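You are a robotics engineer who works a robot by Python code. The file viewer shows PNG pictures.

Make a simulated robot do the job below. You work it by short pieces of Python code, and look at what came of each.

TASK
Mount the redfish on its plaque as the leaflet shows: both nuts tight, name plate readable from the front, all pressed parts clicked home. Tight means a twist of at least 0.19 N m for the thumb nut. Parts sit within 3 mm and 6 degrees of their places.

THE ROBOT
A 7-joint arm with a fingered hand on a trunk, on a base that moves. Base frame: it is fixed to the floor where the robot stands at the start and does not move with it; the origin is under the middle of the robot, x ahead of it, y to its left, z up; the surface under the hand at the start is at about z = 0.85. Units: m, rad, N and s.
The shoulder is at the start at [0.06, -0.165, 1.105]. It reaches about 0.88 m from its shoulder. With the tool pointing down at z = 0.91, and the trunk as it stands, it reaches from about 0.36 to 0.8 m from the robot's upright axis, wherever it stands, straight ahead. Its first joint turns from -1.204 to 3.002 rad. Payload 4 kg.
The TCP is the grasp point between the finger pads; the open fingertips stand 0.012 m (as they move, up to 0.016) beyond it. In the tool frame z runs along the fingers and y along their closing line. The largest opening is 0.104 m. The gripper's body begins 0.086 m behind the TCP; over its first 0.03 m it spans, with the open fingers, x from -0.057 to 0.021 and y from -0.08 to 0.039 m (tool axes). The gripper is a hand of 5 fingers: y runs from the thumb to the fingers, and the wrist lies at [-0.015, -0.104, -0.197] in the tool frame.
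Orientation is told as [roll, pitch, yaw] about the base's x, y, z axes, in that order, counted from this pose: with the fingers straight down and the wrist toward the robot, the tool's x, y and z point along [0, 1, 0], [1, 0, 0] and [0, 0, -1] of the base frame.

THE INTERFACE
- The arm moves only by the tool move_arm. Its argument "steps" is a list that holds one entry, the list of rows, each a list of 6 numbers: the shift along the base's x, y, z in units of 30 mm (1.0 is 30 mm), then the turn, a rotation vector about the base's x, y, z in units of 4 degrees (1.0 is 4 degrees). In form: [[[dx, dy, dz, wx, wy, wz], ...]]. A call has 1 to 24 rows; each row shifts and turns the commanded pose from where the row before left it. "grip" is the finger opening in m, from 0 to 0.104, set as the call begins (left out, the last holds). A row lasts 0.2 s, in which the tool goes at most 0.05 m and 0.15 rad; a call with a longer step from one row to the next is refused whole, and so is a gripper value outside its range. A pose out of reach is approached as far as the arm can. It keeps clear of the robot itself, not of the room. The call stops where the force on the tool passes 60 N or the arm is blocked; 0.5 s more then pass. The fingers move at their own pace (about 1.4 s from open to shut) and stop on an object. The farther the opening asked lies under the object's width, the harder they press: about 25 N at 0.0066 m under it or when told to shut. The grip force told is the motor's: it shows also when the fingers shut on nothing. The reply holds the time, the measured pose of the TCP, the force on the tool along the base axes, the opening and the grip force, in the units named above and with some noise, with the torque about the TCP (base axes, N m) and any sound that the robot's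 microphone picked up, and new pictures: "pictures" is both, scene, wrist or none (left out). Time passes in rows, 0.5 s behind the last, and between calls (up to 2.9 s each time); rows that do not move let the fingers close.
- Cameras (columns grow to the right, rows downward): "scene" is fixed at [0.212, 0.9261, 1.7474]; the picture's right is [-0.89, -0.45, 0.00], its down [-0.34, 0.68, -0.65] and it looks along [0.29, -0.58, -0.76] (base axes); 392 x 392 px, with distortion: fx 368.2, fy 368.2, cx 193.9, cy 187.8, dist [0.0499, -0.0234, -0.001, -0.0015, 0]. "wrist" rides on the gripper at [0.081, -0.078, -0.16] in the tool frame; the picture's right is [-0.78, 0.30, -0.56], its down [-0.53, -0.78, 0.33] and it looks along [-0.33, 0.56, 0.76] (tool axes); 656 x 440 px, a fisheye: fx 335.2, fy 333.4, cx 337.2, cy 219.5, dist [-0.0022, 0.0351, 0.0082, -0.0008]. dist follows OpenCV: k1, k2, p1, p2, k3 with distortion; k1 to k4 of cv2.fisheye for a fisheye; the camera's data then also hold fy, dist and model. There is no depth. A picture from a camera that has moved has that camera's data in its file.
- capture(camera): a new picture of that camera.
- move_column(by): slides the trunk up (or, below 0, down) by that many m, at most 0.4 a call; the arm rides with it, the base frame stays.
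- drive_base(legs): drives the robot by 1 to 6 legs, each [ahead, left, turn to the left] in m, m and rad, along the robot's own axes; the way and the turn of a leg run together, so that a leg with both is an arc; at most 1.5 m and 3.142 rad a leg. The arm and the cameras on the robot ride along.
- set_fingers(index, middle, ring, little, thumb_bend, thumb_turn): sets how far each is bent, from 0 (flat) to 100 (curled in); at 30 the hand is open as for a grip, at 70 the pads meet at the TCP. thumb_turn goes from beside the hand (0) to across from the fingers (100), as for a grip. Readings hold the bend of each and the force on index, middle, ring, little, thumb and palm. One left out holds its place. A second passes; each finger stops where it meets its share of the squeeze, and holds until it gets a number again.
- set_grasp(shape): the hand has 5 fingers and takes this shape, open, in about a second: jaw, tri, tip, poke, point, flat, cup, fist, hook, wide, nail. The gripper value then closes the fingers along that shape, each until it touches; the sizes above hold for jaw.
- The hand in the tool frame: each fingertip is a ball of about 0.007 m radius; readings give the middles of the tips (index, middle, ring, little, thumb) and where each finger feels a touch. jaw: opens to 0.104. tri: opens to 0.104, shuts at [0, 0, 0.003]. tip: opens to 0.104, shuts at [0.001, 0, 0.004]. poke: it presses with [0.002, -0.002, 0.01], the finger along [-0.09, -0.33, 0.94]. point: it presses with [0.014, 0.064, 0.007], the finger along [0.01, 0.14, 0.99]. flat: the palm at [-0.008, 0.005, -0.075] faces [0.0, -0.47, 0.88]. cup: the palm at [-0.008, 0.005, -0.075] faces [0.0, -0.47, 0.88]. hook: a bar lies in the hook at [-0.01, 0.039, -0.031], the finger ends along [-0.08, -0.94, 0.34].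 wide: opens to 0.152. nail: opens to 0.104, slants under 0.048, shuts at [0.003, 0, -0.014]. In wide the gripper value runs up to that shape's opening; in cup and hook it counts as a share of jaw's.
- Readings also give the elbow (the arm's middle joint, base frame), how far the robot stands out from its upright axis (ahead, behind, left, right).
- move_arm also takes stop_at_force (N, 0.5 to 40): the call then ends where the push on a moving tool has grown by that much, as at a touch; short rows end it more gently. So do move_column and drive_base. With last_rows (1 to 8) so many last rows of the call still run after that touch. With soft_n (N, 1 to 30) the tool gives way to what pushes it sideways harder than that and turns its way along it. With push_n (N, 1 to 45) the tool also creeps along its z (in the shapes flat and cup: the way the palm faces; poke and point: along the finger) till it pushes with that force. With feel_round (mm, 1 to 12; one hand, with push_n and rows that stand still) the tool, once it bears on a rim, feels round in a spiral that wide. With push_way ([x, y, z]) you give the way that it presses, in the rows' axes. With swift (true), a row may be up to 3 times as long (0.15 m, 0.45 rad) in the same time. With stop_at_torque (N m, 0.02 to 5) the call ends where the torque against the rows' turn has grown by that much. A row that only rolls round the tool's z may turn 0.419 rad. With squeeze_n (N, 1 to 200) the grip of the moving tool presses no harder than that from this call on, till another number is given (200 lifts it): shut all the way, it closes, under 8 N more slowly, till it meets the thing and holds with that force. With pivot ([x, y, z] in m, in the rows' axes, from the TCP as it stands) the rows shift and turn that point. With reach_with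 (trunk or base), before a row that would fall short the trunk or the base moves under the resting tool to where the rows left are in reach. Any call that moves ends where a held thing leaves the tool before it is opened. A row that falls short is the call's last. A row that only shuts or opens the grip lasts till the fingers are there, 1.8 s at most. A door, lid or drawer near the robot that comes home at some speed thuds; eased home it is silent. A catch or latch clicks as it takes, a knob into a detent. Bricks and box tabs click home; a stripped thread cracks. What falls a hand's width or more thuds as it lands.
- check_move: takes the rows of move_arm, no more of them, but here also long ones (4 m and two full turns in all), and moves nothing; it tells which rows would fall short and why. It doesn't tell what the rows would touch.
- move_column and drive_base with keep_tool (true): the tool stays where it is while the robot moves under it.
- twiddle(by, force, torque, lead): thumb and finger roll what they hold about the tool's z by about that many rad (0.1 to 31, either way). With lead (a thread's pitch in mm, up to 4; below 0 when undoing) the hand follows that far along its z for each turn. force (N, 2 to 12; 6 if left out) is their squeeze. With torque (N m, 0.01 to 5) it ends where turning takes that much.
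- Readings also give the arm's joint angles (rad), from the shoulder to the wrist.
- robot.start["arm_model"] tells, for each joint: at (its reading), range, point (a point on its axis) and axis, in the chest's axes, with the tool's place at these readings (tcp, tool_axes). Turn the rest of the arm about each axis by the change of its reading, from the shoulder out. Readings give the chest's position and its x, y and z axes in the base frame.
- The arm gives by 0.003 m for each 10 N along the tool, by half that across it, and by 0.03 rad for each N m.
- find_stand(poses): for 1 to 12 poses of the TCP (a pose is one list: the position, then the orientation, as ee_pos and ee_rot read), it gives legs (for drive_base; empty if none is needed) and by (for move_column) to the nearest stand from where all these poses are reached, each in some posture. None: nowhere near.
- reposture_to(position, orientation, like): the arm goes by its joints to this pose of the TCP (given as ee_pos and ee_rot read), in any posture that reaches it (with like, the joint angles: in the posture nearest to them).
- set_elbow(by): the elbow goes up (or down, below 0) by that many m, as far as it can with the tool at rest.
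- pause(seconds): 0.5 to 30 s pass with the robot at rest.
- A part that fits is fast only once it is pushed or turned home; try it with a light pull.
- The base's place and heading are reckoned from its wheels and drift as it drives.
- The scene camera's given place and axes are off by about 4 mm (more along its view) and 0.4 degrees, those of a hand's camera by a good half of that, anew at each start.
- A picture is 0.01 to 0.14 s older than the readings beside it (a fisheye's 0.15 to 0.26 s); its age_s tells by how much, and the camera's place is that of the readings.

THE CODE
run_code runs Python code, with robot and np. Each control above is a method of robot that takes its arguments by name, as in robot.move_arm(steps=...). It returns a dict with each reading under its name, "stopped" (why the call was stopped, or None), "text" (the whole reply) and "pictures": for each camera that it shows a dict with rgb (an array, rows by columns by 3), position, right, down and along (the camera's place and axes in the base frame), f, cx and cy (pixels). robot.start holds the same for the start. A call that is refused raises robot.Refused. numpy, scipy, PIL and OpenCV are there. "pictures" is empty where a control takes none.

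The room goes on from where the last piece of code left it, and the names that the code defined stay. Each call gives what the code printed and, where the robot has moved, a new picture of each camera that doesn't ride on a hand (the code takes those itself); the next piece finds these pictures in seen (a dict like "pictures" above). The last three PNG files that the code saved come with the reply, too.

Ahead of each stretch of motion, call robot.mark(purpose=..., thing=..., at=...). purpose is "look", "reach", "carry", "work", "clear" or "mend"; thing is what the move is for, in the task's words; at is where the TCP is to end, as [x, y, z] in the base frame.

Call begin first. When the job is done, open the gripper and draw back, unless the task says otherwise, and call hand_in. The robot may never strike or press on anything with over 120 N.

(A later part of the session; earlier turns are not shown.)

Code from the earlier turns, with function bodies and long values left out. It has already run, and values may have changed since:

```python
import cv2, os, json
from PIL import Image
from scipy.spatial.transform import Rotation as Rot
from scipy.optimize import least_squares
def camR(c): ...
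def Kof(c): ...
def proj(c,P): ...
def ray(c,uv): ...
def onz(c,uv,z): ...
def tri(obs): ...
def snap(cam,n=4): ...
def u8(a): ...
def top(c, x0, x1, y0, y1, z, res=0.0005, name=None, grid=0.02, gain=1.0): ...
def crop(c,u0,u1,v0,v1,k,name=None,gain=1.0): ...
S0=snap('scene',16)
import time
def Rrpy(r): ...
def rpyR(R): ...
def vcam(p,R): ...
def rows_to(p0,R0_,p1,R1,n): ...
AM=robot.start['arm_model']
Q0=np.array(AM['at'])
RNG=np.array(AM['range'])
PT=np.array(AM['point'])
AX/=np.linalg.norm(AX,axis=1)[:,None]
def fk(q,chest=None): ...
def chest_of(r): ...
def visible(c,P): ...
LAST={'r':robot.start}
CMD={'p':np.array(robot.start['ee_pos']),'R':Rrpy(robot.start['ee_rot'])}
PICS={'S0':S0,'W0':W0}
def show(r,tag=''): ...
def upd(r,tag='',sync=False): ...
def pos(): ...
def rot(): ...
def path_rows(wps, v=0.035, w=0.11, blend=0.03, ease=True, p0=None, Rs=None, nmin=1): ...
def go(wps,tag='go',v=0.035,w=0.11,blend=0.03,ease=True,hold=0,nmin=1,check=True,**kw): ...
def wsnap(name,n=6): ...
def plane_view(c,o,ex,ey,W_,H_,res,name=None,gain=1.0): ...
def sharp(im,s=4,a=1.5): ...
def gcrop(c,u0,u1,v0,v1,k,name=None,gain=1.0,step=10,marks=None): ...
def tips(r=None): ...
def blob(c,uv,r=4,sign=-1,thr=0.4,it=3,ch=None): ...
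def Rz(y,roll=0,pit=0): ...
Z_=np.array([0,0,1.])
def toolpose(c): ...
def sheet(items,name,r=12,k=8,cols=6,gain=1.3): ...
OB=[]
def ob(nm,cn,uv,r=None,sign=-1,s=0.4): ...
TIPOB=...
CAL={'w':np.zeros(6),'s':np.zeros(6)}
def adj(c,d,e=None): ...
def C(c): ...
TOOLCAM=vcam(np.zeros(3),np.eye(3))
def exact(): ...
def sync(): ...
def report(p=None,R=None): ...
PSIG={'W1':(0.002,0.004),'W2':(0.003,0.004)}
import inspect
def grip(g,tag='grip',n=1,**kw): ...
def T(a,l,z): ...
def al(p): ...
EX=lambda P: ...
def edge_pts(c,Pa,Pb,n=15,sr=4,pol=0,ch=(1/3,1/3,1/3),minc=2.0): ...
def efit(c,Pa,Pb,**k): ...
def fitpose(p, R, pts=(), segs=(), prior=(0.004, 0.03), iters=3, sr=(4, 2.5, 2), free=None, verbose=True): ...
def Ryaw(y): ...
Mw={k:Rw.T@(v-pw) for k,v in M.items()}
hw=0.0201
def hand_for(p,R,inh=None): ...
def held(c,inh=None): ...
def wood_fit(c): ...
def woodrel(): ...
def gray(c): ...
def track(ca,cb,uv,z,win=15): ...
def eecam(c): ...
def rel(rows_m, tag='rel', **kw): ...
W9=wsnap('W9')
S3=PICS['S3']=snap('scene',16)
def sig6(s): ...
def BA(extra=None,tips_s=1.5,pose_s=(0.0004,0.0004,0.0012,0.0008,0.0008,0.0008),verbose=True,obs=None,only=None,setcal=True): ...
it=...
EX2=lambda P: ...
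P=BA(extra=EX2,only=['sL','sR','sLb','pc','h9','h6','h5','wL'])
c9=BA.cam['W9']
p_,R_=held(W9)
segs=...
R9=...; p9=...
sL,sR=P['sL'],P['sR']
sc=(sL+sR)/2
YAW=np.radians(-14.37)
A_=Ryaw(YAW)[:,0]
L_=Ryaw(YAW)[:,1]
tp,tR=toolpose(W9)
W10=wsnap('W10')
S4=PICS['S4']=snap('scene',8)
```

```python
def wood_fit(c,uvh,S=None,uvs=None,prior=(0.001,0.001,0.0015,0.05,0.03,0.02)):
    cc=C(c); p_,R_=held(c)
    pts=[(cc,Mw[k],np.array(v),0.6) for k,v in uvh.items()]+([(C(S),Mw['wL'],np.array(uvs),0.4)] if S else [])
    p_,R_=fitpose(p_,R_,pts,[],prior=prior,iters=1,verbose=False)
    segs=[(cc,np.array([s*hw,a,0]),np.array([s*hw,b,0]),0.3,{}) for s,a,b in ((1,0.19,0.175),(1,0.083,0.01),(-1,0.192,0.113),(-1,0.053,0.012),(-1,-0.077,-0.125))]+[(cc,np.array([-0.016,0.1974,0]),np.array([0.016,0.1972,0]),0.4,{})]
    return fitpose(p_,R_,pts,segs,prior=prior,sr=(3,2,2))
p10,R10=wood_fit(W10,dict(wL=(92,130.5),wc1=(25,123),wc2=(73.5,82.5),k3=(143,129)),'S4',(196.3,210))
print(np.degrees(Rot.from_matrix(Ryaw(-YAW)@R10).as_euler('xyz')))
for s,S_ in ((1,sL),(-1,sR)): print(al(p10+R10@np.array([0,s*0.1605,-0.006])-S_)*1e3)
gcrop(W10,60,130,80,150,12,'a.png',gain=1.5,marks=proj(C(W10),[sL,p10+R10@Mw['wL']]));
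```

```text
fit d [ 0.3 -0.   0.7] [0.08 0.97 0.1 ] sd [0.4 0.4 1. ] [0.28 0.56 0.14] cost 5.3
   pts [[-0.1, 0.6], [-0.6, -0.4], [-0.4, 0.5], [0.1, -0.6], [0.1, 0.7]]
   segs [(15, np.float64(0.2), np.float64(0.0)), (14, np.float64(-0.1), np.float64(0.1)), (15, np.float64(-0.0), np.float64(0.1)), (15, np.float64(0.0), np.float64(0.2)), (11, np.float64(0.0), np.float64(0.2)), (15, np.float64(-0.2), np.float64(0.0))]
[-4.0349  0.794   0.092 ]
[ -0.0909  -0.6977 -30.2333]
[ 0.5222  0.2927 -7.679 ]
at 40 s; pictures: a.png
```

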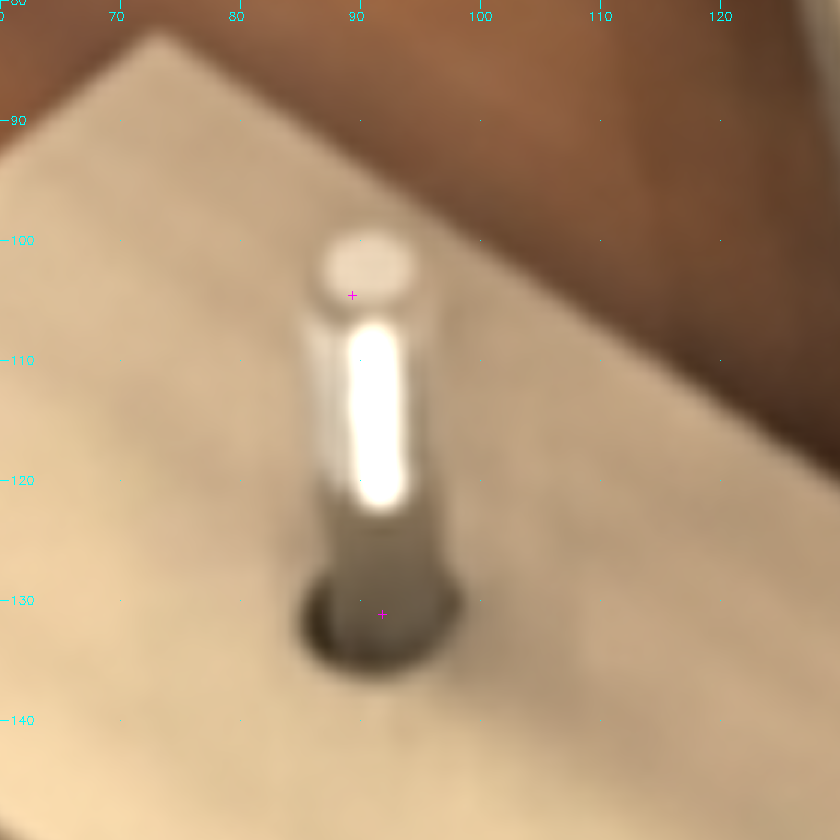

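```python
robot.mark(purpose='mend',thing='driftwood',at=[sc[0],sc[1],0.882])
tp,tR=toolpose(W10); INH=(tR.T@(p10-tp),tR.T@R10)
w=np.radians(4.0)*A_-np.radians(0.5)*L_
r=rel([np.r_[0,0,-0.002,w/4]]*4+[(0,0,0)],tag='level',stop_at_force=7); woodrel()
W11=wsnap('W11'); gcrop(W11,0,656,0,440,2,'a.png',step=50,marks=proj(C(W11),[sL]))
```

```text
level t=41.7 pos [0.4524, 0.1937, 0.908] rot [0.06, -0.003, -0.211] F [-2.6, -0.7, 1.7] M [0.02, 0.05, 0.06] w 0.0331 gf 19.9 ff [9.7, 5.5, 2.9, 0.0, 20.0, 0.0] STOP:stopped in row 4: the force on the tool changed by as much as was asked; the commanded pose now lies on the row's line, as far along as the tool got
   | touch: [[0.0048, 0.019, 0.0044], [-0.0111, 0.0184, 0.0041], [-0.0268, 0.0188, 0.0], -, [0.0003, -0.0214, 0.0032]] | joints allow a turn about the tool's z of: [5.236, -1.571] | stopped in row 4: the force on the tool changed by as much as was asked; the commanded pose now lies on the row's line, as far along as the tool got
  hole-stud [ -0.4  -1.5 -29.9]
  hole-stud [  1.5  -1.2 -21.9]
at 42 s; pictures: scene, a.png
```

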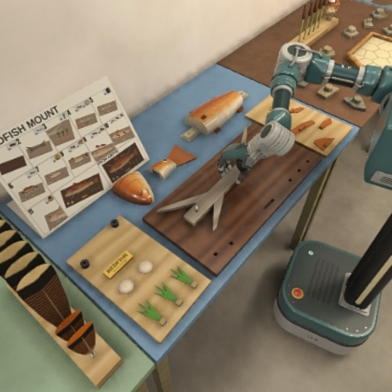

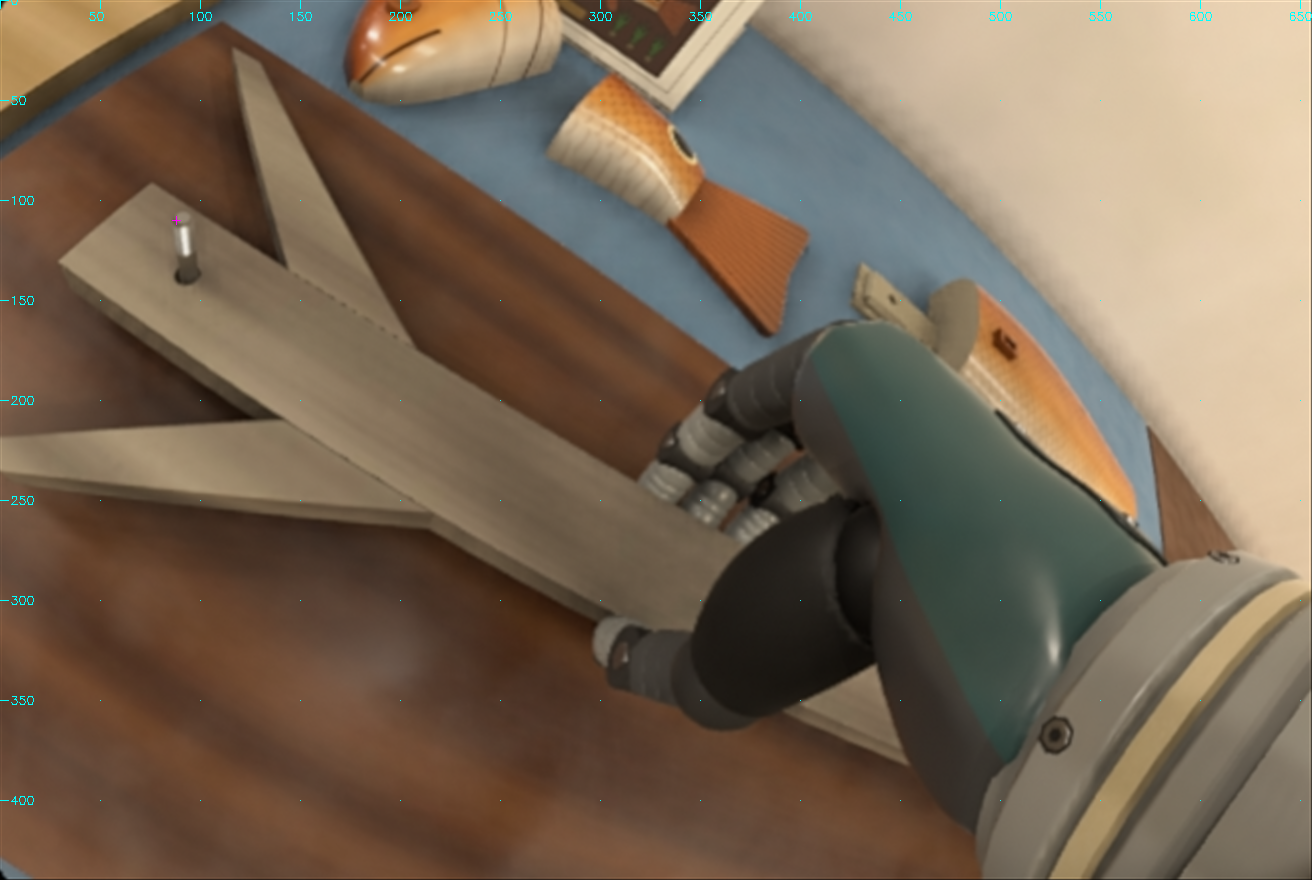

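```python
r=grip(0.052,tag='open'); 
W12=wsnap('W12'); gcrop(W12,0,656,0,440,2,'a.png',step=50,marks=proj(C(W12),[sL]))
S5=PICS['S5']=snap('scene',8); gcrop(S5,160,300,110,240,7,'b.png')
```

```text
open t=43.7 pos [0.4523, 0.194, 0.9079] rot [0.062, -0.006, -0.21] F [-0.6, -1.0, -0.5] M [0.02, -0.01, 0.02] w 0.0526 gf 0.1 ff [0.0, 0.1, 0.0, 0.0, 0.1, 0.1] 
   | mean force: [-0.14, -0.35, -0.02] | joints allow a turn about the tool's z of: [5.236, -1.571]
at 44 s; pictures: scene, a.png, b.png
```

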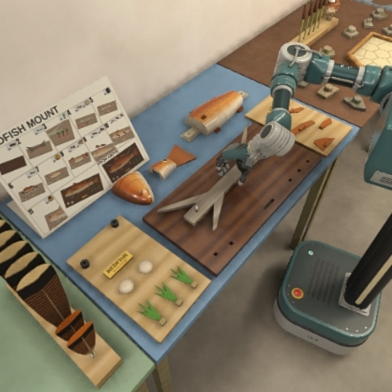

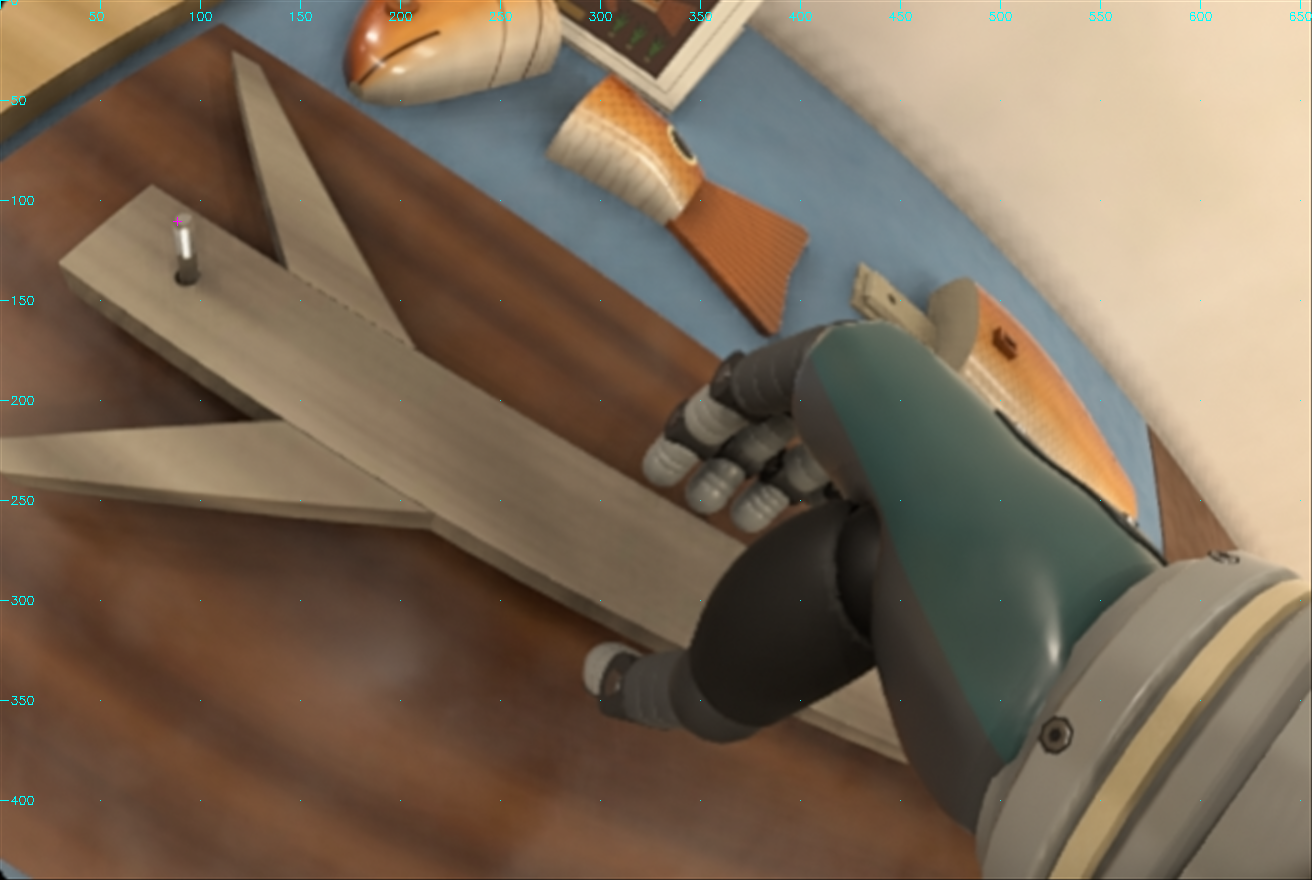

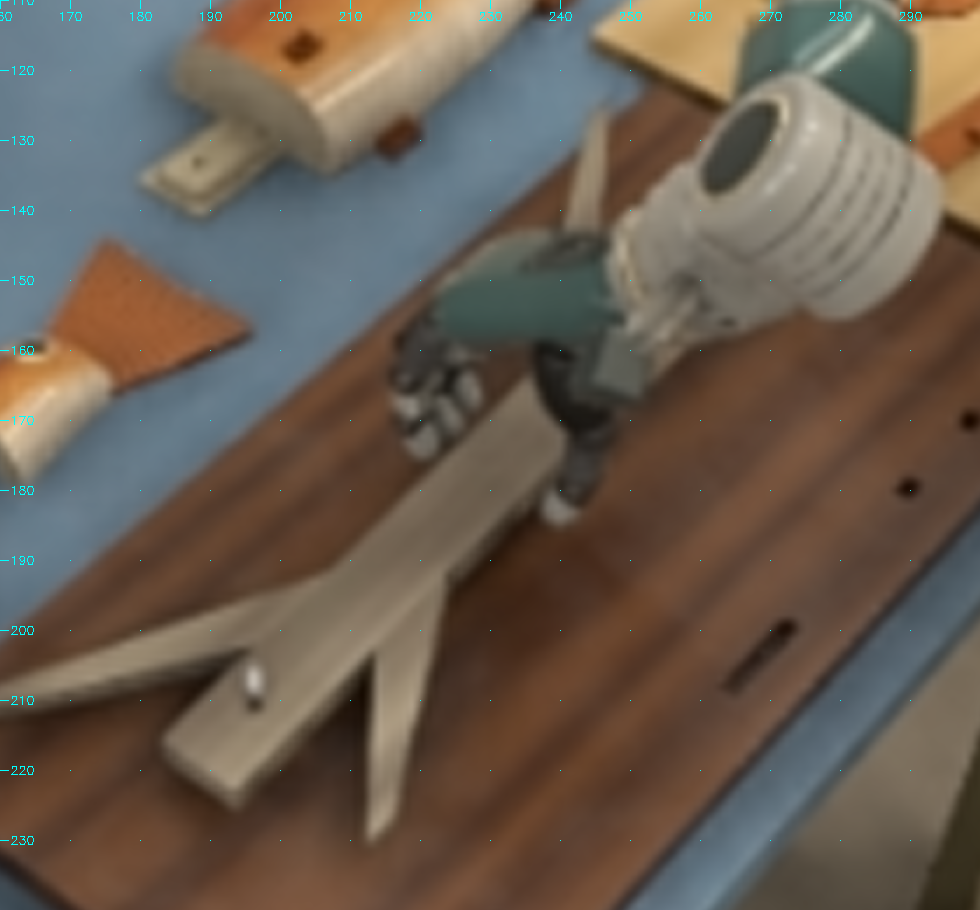

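```python
def syncee(): CMD['p']=pos(); CMD['R']=exact()[1]
syncee(); pp=sR+0.062*L_
robot.mark(purpose='mend',thing='driftwood',at=[pp[0],pp[1],0.892])
r=go([(pos()+[0,0,0.025],None),((pp[0],pp[1],0.94),Rz(YAW))],v=0.03,blend=0.015)
r=rel([(0,0,-0.002)]*3+[(0,0,-0.005)]*9,tag='press',grip=0.003,stop_at_force=12)
W13=wsnap('W13'); gcrop(W13,0,656,0,440,2,'a.png',step=50,marks=proj(C(W13),[sL]))
S5=PICS['S5']=snap('scene',8); gcrop(S5,160,300,110,240,7,'b.png')
```

```text
go t=45.6 pos [0.427, 0.1025, 0.9389] rot [0.01, -0.004, -0.255] F [-0.3, 0.9, 0.7] M [-0.01, -0.01, -0.02] w 0.0526 gf 0.1 ff [0.0, 0.0, 0.1, 0.0, 0.1, 0.1] 
   | joints allow a turn about the tool's z of: [5.061, -1.571]
   err [-0.3  2.  -1.1] [ 0.5  -0.37 -0.24]
press t=48.8 pos [0.4283, 0.1002, 0.8967] rot [0.016, -0.005, -0.256] F [1.6, -0.6, 1.4] M [0.03, 0.03, 0.0] w 0.0037 gf 0.0 ff [0.1, 0.0, 0.1, 0.0, 2.4, 0.1] STOP:stopped in row 12: the force on the tool changed by as much as was asked; the commanded pose now lies on the row's line, as far along as the tool got
   | touch: [-, -, -, -, [0.0032, -0.0124, 0.0117]] | joints allow a turn about the tool's z of: [4.887, -1.571] | stopped in row 12: the force on the tool changed by as much as was asked; the commanded pose now lies on the row's line, as far along as the tool got
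at 49 s; pictures: scene, a.png, b.png
```

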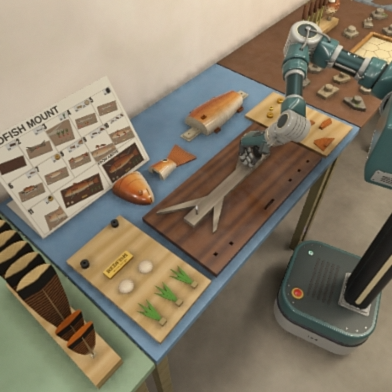

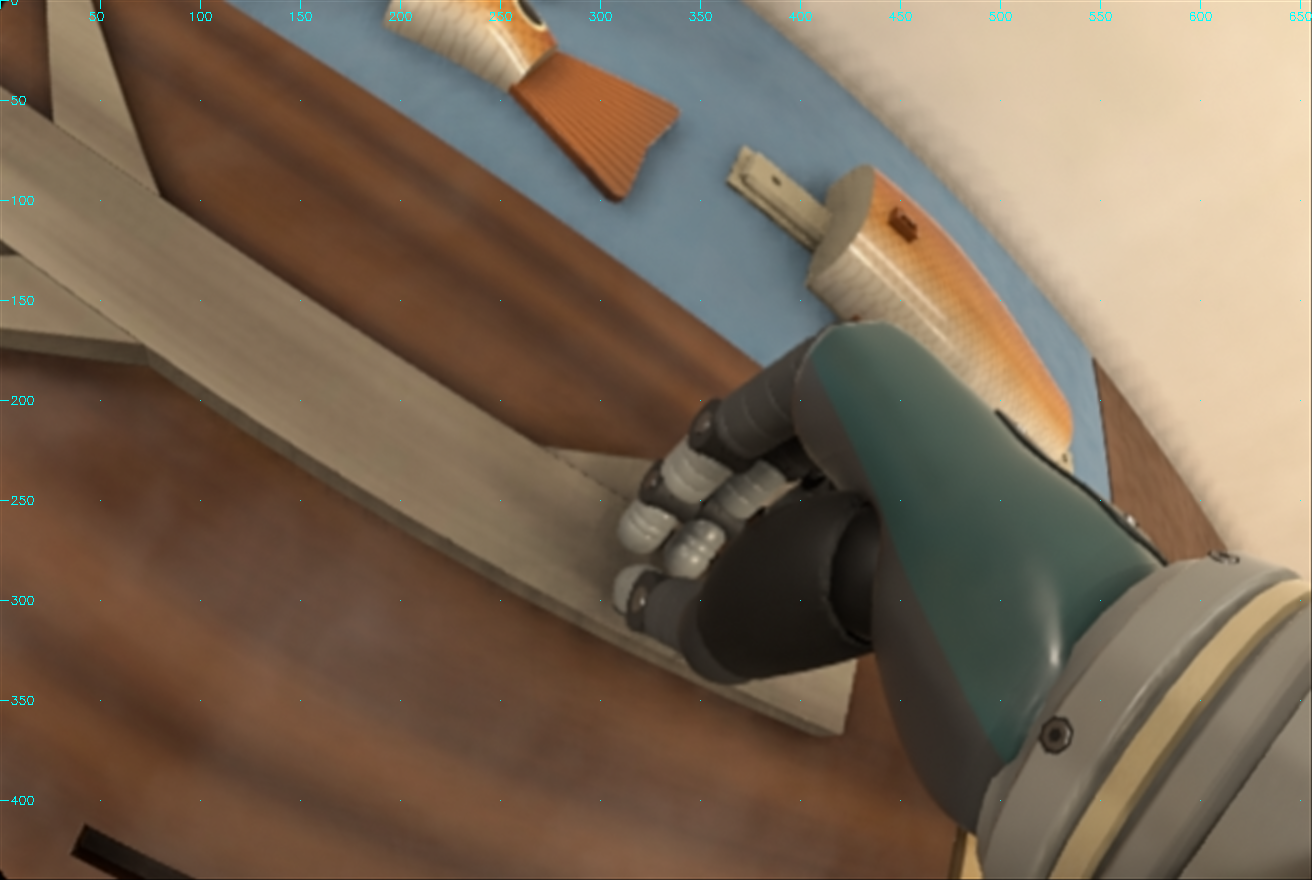

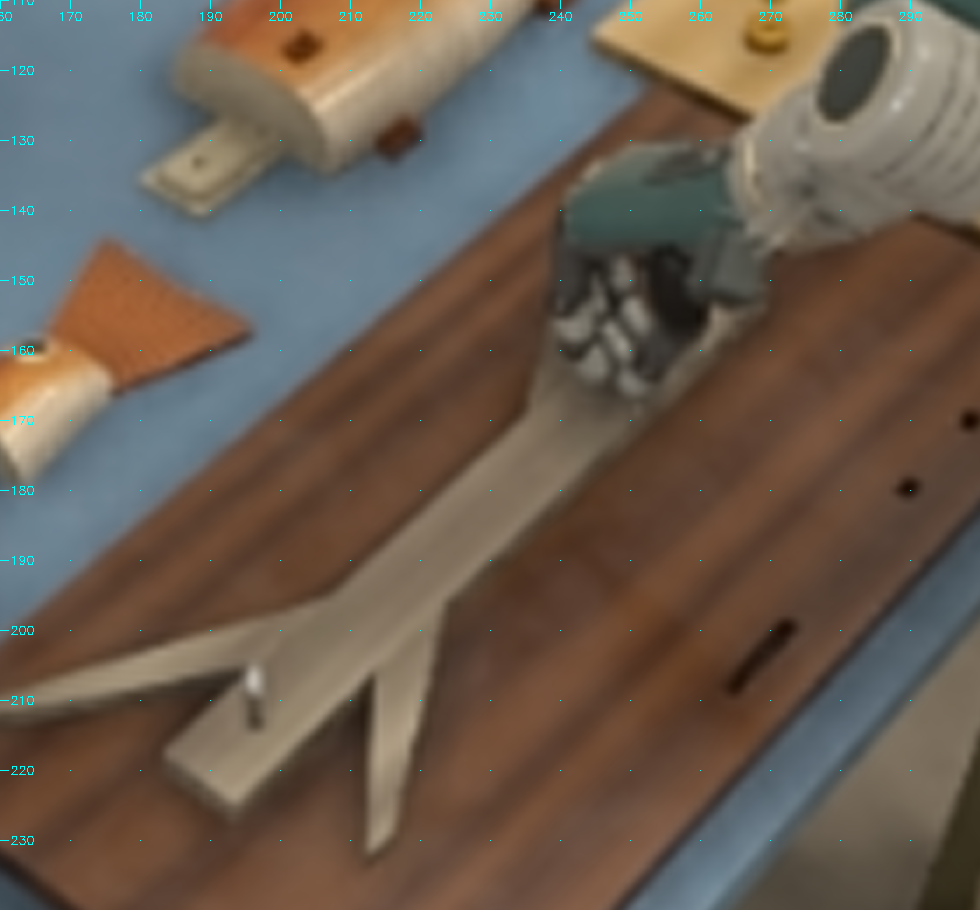

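```python
c13=C('W13'); cs=C('S5')
segs=[(c13,np.array([s*hw,a,0]),np.array([s*hw,b,0]),0.3,{}) for s,a,b in ((1,0.083,-0.05),(-1,0.053,-0.08),(-1,-0.13,-0.19))]+[(cs,np.array([s*hw,a,0]),np.array([s*hw,b,0]),0.3,{}) for s,a,b in ((1,0.08,-0.05),(1,0.19,0.15))]
pts=[(c13,Mw['k3'],np.array((26.5,59.5)),0.8),(c13,Mw['k2'],np.array((80.5,98.5)),0.8),(c13,Mw['k4'],np.array((74,174)),0.8),(cs,Mw['wL'],np.array((196.4,213.2)),0.4)]
pd,Rd=fitpose(np.r_[sc[:2],0.8813],Ryaw(YAW),pts,segs,prior=(0.0006,0.0006,0.005,0.03,0.02,0.003))
for s in (1,-1): print(pd+Rd@np.array([0,s*0.1605,0]))
print(LAST['r']['fingertips'],LAST['r']['joint angles'],exact()[0])
top(c13,0.25,0.6,-0.1,0.4,0.8693,res=0.0004,name='a.png')
B=lambda z,dx:[sc*[1,1,0]+Z_*z+dx*A_+l*L_ for l in np.linspace(-0.197,0.06,14)]
gcrop(W13,60,440,160,380,3.5,'b.png',gain=1.4,marks=proj(c13,B(0.8693,-hw)+B(0.8813,-hw)))
```

```text
fit d [ 0.2 -1.1  1.1] [ 0.16 -0.83 -0.04] sd [0.5 0.5 1. ] [0.38 0.85 0.12] cost 9.1
   pts [[0.1, 1.4], [0.4, -0.6], [-2.0, -0.8], [-0.0, -0.2]]
   segs [(15, np.float64(-0.1), np.float64(0.0)), (15, np.float64(-0.2), np.float64(0.1)), (12, np.float64(0.2), np.float64(0.4)), (15, np.float64(0.2), np.float64(0.1)), (15, np.float64(0.3), np.float64(0.0))]
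[0.4918 0.3504 0.8834]
[0.4119 0.0395 0.8814]
[[0.0056, 0.0093, 0.0042], [-0.0106, 0.0091, 0.0047], [-0.0266, 0.0104, 0.001], [-0.0426, 0.012, -0.0139], [-0.0003, -0.0083, 0.0034]] [1.758, 0.138, -1.768, 2.047, -2.033, 1.691, -0.969] [0.4267 0.1015 0.8968]
at 49 s; pictures: a.png, b.png
```

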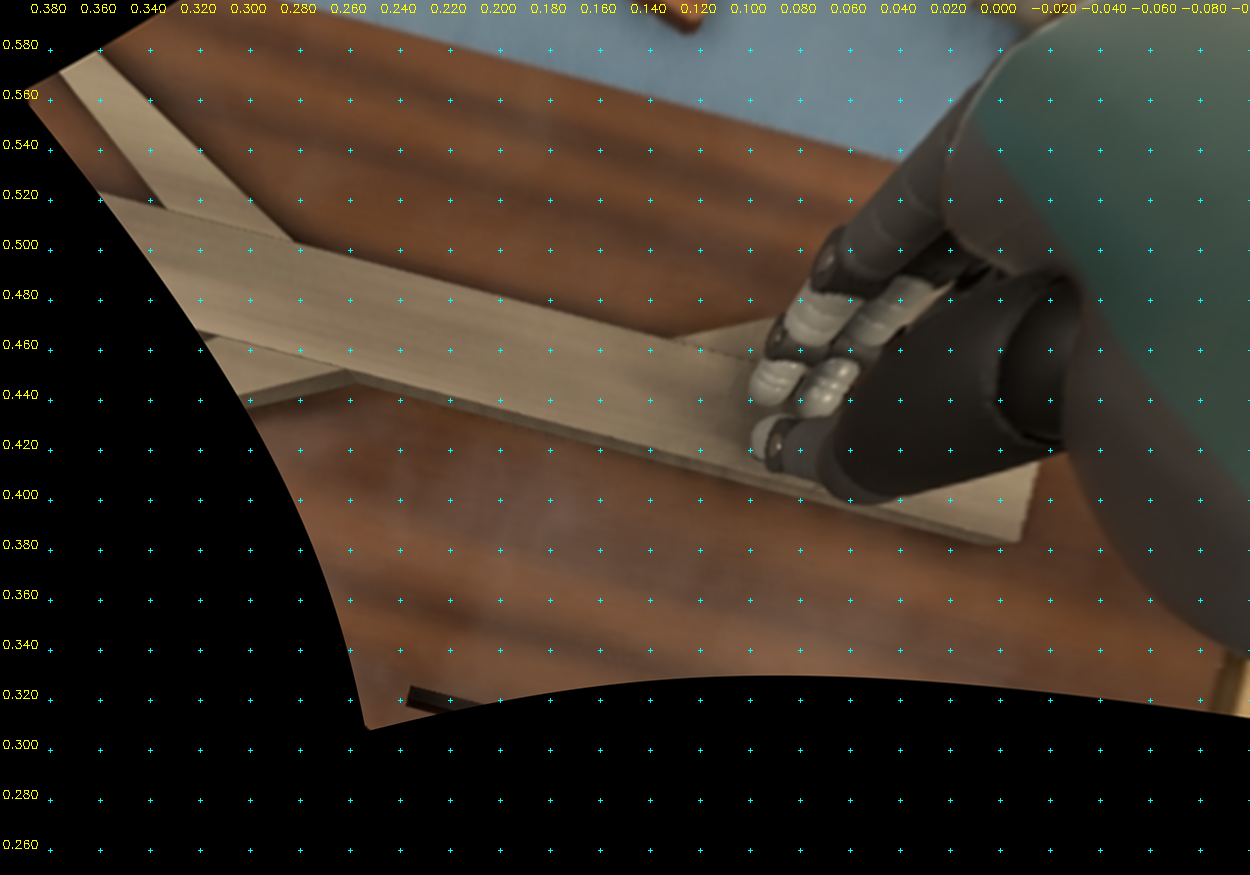

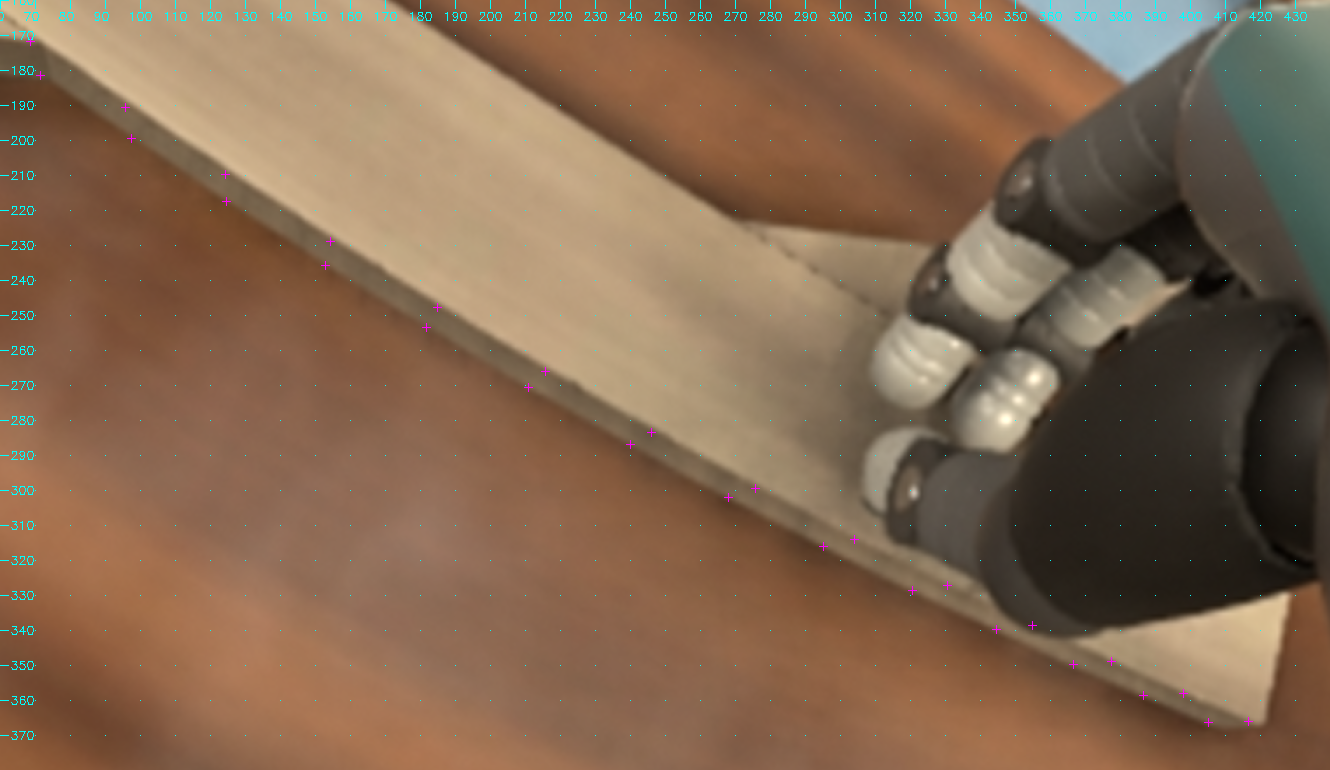

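```python
def topal(c,a0,a1,l0,l1,z,res=0.0003,name=None,grid=0.02,gain=1.0,marks=None):
    as_=np.arange(a1,a0,-res); ls=np.arange(l1,l0,-res); X,Y=np.meshgrid(as_,ls,indexing='ij')
    uv=proj(c,X[...,None]*A_+Y[...,None]*L_+z*Z_).astype(np.float32)
    im=u8(gain*cv2.remap(c['rgb'].astype(np.float32),uv[...,0],uv[...,1],cv2.INTER_CUBIC)).copy()
    if grid:
        for gx in np.arange(np.ceil(a0/grid)*grid,a1,grid):
            r=int(round((a1-gx)/res)); cv2.putText(im,'%.3f'%gx,(2,r-2),0,0.4,(255,255,0),1)
            for gy in np.arange(np.ceil(l0/grid)*grid,l1,grid): cv2.drawMarker(im,(int(round((l1-gy)/res)),r),(0,255,255),cv2.MARKER_CROSS,3,1)
        for gy in np.arange(np.ceil(l0/grid)*grid,l1,grid): cv2.putText(im,'%.3f'%gy,(int(round((l1-gy)/res))-20,12),0,0.4,(255,255,0),1)
    if marks is not None:
        for m in al(np.reshape(marks,(-1,3))): cv2.drawMarker(im,(int(round((l1-m[1])/res)),int(round((a1-m[0])/res))),(255,0,255),cv2.MARKER_CROSS,9,1)
    if name: Image.fromarray(im).save(name)
    return im
cs=C('S0'); ZP=0.870
gcrop(S0,60,220,210,345,8,'a.png')
topal(cs,0.2,0.6,0.42,0.82,0.872,res=0.0004,name='b.png')
HO={k:onz(cs,blob(S0,uv,3.2),ZP) for k,uv in dict(g3=(307.3,161),g2=(298.7,170),g1=(289.8,179.8),s2=(230.8,243),s1=(215.2,253.7)).items()}
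for k,v in HO.items(): print(k,v,al(v))
print(al(onz(cs,[(264,208),(273,199.5)],ZP)),al(sL),al(sR))
```

```text
g3 [ 0.2602 -0.0159  0.87  ] [0.256  0.0491 0.87  ]
g2 [0.2743 0.0376 0.87  ] [0.2564 0.1045 0.87  ]
g1 [0.2876 0.0909 0.87  ] [0.256  0.1595 0.87  ]
s2 [0.3649 0.3916 0.87  ] [0.2563 0.47   0.87  ]
s1 [0.3901 0.4421 0.87  ] [0.2681 0.5251 0.87  ]
[[0.2546 0.3077 0.87  ]
 [0.252  0.2626 0.87  ]] [0.3887 0.4626 0.9204] [0.3889 0.1414 0.9205]
at 49 s; pictures: a.png, b.png
```

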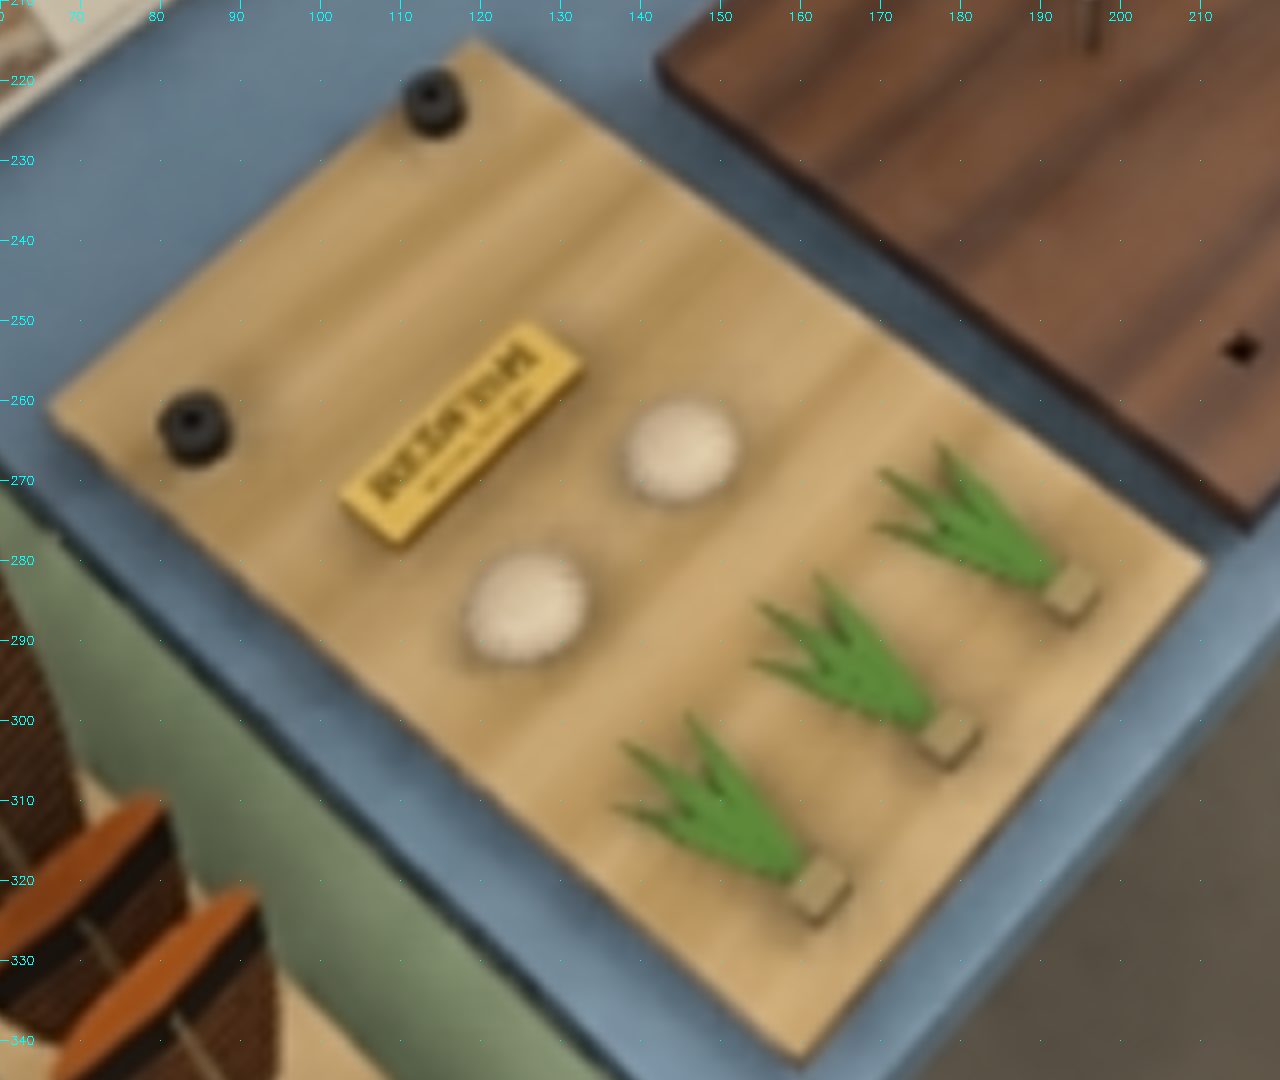

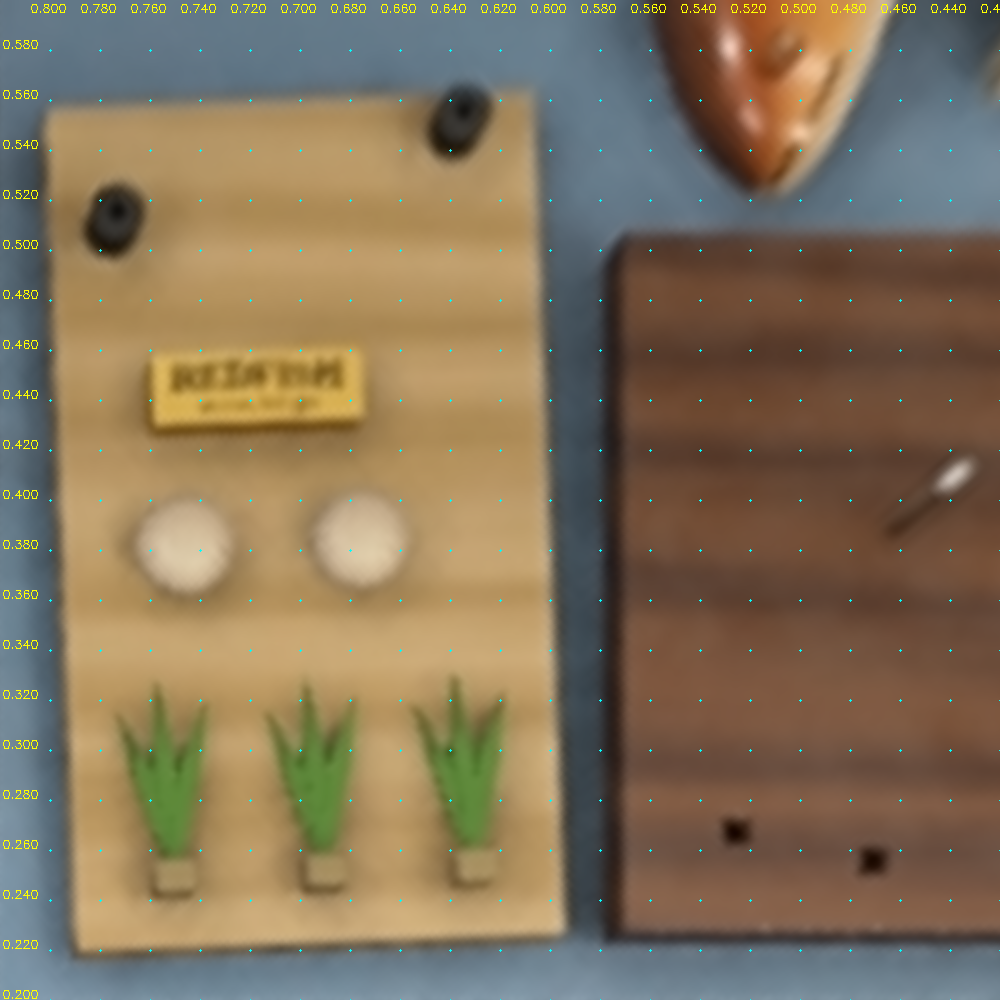

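```python
H=np.pi/2
def pose6(a,l,z,dy=0): return [float(x) for x in T(a,l,z)]+[0,0,float(YAW+dy)]
PB=[(0.25,0.63,0.872,H),(0.25,0.75,0.872,H),(0.256,0.05,0.88,H),(0.256,0.16,0.88,H),(0.44,0.717,0.872,0),(0.253,0.285,0.88,0),(0.38,0.745,0.872,0),(0.256,0.47,0.88,0),(0.268,0.525,0.88,0),(0.55,0.636,0.872,0),(0.51,0.775,0.872,0),(0.389,0.14,0.9,0)]
print(robot.find_stand(poses=[pose6(*p) for p in PB])['text'])
def ik(p,R,chest,q0,n=1):
    mid=RNG.mean(1); hw_=(RNG[:,1]-RNG[:,0])/2
    def f(q):
        a,b,_=fk(q,chest); m=np.minimum(q-RNG[:,0],RNG[:,1]-q)
        return np.r_[(a-p)*300,Rot.from_matrix(b@R.T).as_rotvec()*100,0.3*np.exp(-m/0.25),0.03*(q-q0)]
    s=least_squares(f,np.clip(q0,RNG[:,0]+.01,RNG[:,1]-.01),bounds=(RNG[:,0],RNG[:,1]),max_nfev=40); q=s.x
    return q,np.linalg.norm(s.fun[:3])/300,np.minimum(q-RNG[:,0],RNG[:,1]-q)
qn=np.array(LAST['r']['joint angles'])
def evalstand(a,l,h,poses,dz=0):
    ch=(T(a,l,1.104+dz),Ryaw(YAW+h)); o=[]
    for p in poses:
        q,e,m=ik(T(*p[:3]),Rz(YAW+p[3]),ch,qn); w=ch[1].T@(fk(q,ch)[2][5]-ch[0]); o.append('%s%.2f/j%d/r%.2f'%('X' if e>0.001 else '',m.min(),m.argmin()+1,np.hypot(*w[:2])))
    print((a,l,h,dz),' '.join(o))
for a,l,h in [(-0.1,0.5,0),(-0.15,0.55,0),(-0.1,0.58,0),(-0.12,0.5,0.25),(-0.14,0.45,0.4)]: evalstand(a,l,h,PB)
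```

```text
legs: [[0.225, 0.45, 0.0]]
by: 0.2
(-0.1, 0.5, 0, 0) 0.13/j3/r0.37 0.11/j7/r0.39 X0.00/j3/r0.38 X0.00/j3/r0.35 0.31/j2/r0.48 X0.00/j4/r0.37 0.24/j2/r0.44 X0.00/j4/r0.27 0.09/j4/r0.26 0.45/j2/r0.56 0.06/j2/r0.57 0.43/j7/r0.54
(-0.15, 0.55, 0, 0) 0.00/j3/r0.42 0.12/j3/r0.43 X0.00/j3/r0.82 X0.00/j3/r0.40 0.42/j2/r0.51 0.09/j4/r0.41 0.38/j2/r0.46 0.04/j4/r0.32 0.14/j4/r0.32 0.51/j2/r0.60 0.15/j2/r0.59 0.23/j7/r0.61
(-0.1, 0.58, 0, 0) 0.00/j3/r0.37 0.17/j3/r0.37 0.17/j5/r0.73 X0.00/j3/r0.37 0.52/j2/r0.45 0.00/j4/r0.40 0.45/j2/r0.40 X0.00/j4/r0.32 X0.00/j4/r0.28 0.68/j2/r0.55 0.33/j2/r0.54 0.13/j7/r0.60
(-0.12, 0.5, 0.25, 0) 0.09/j7/r0.39 0.23/j7/r0.41 0.18/j5/r0.68 X0.00/j3/r0.37 0.56/j6/r0.50 X0.00/j4/r0.40 0.51/j2/r0.46 X0.00/j4/r0.31 0.00/j4/r0.28 0.71/j5/r0.58 0.40/j2/r0.59 0.35/j7/r0.55
(-0.14, 0.45, 0.4, 0) 0.18/j7/r0.41 0.22/j7/r0.45 0.19/j5/r0.65 0.09/j2/r0.57 0.63/j6/r0.54 X0.00/j4/r0.40 0.53/j6/r0.50 X0.00/j4/r0.31 0.08/j4/r0.31 0.76/j3/r0.61 0.43/j2/r0.63 0.43/j4/r0.53
at 49 s; pictures: scene
```

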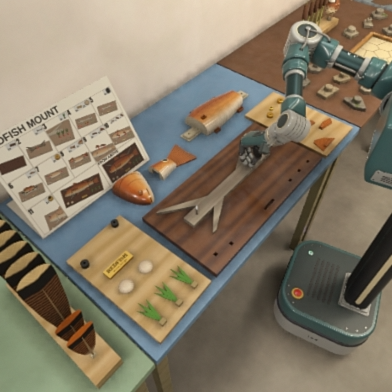

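```python
def _rod(a,t):
    K=np.array([[0,-a[2],a[1]],[a[2],0,-a[0]],[-a[1],a[0],0]]); return np.eye(3)+np.sin(t)*K+(1-np.cos(t))*K@K
TCP0=np.array(AM['tcp']); TAX0=np.array(AM['tool_axes']).T; u,_,vt=np.linalg.svd(TAX0); TAX0=u@vt
def fkj(q):
    R=np.eye(3); t=np.zeros(3); pts=np.zeros((7,3)); ax=np.zeros((7,3))
    for i in range(7):
        pts[i]=R@PT[i]+t; ax[i]=R@AX[i]; Ri=_rod(AX[i],q[i]-Q0[i]); t=R@(PT[i]-Ri@PT[i])+t; R=R@Ri
    p=R@TCP0+t; return p,R@TAX0,np.vstack([np.cross(ax,p-pts).T,ax.T]),pts
def ik2(p,R,q,it=12):
    q=q.copy()
    for k in range(it):
        a,b,J,pts=fkj(q); E=R@b.T; w=0.5*np.array([E[2,1]-E[1,2],E[0,2]-E[2,0],E[1,0]-E[0,1]]); e=np.r_[p-a,w*0.3]; J[3:]*=0.3
        Jp=J.T@np.linalg.inv(J@J.T+1e-4*np.eye(6)); g=(np.exp(-(q-RNG[:,0])/0.25)-np.exp(-(RNG[:,1]-q)/0.25))*0.25
        d=Jp@e+((np.eye(7)-Jp@J)@g if k<it-2 else 0); d*=min(1,0.3/(np.abs(d).max()+1e-9)); q=np.clip(q+d,RNG[:,0],RNG[:,1])
    a,b,J,pts=fkj(q); err=np.linalg.norm(p-a)+0.3*np.linalg.norm(b-R)/1.4
    return q,err,pts
def evalpath(a,l,h,dz,poses,q0=None,det=False):
    cp,cR=T(a,l,1.104+dz),Ryaw(YAW+h); q=np.array([1.611,0.726,-0.958,1.969,-1.927,1.892,-2.096]) if q0 is None else q0.copy(); worst=9; out=[]
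    prev=None
    for P_ in poses:
        P_=np.array(P_,float); sub=[P_] if prev is None else [prev+(P_-prev)*t for t in (0.34,0.67,1)]; wm=9
        for s in sub:
            q,e,pts=ik2(cR.T@(T(*s[:3])-cp),cR.T@Rz(YAW+s[3]),q,it=30 if prev is None else 8)
            m=np.minimum(q-RNG[:,0],RNG[:,1]-q); m[3]=min(m[3],q[3]-0.35); rr=np.hypot(*pts[5][:2]); ez=pts[3][2]+cp[2]
            sc_=min(m.min(),(rr-0.24)*5,(ez-0.97)*5)-e*30; wm=min(wm,sc_)
        prev=P_; worst=min(worst,wm); out.append('%.2f(j%d %.2f r%.2f ez%.2f)'%(wm,m.argmin()+1,m.min(),rr,ez))
        if worst<-0.3 and not det: break
    return (worst,out,q) if det else worst
GP=[(0.3,0.45,0.95,0.6),(0.25,0.63,0.872,H),(0.25,0.75,0.872,H),(0.256,0.05,0.88,H)]
OP=[(0.44,0.717,0.872,0),(0.253,0.285,0.88,0),(0.38,0.745,0.872,0),(0.256,0.47,0.88,0),(0.55,0.636,0.872,0),(0.51,0.775,0.872,0),(0.389,0.14,0.9,0)]
t0=time.time(); res=[]
for a in (-0.25,-0.17,-0.09,0.0):
  for l in (0.35,0.45,0.55):
    for h in (0,0.25,0.5):
      for dz in (0,0.12,0.24):
        res.append((evalpath(a,l,h,dz,GP),evalpath(a,l,h,dz,OP),a,l,h,dz))
print(time.time()-t0)
for key in (lambda r:-min(r[0],r[1]),lambda r:-r[0],lambda r:-r[1]):
    print(np.array(sorted(res,key=key)[:6]).round(2))
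```

```text
17.786041736602783
[[-0.54 -0.63 -0.17  0.35  0.25  0.  ]
 [-1.26 -1.05 -0.17  0.45  0.25  0.  ]
 [-0.81 -1.4  -0.17  0.45  0.25  0.12]
 [-0.75 -1.77 -0.17  0.55  0.    0.24]
 [-1.14 -1.79 -0.09  0.55  0.    0.  ]
 [-0.94 -2.14  0.    0.35  0.25  0.24]]
[[-0.32 -2.38 -0.17  0.35  0.25  0.12]
 [-0.32 -3.85  0.    0.35  0.    0.  ]
 [-0.33 -9.21 -0.09  0.35  0.5   0.  ]
 [-0.54 -0.63 -0.17  0.35  0.25  0.  ]
 [-0.54 -6.04 -0.17  0.35  0.25  0.24]
 [-0.58 -2.87 -0.17  0.45  0.5   0.  ]]
[[ -3.32   0.1   -0.17   0.55   0.25   0.12]
 [ -4.02   0.08  -0.17   0.55   0.     0.  ]
 [ -6.43   0.06  -0.25   0.55   0.5    0.12]
 [ -5.25   0.01  -0.25   0.55   0.5    0.  ]
 [-23.72   0.01  -0.09   0.55   0.     0.12]
 [ -3.02   0.    -0.17   0.55   0.5    0.12]]
at 49 s; pictures: none, as the robot has not moved
```

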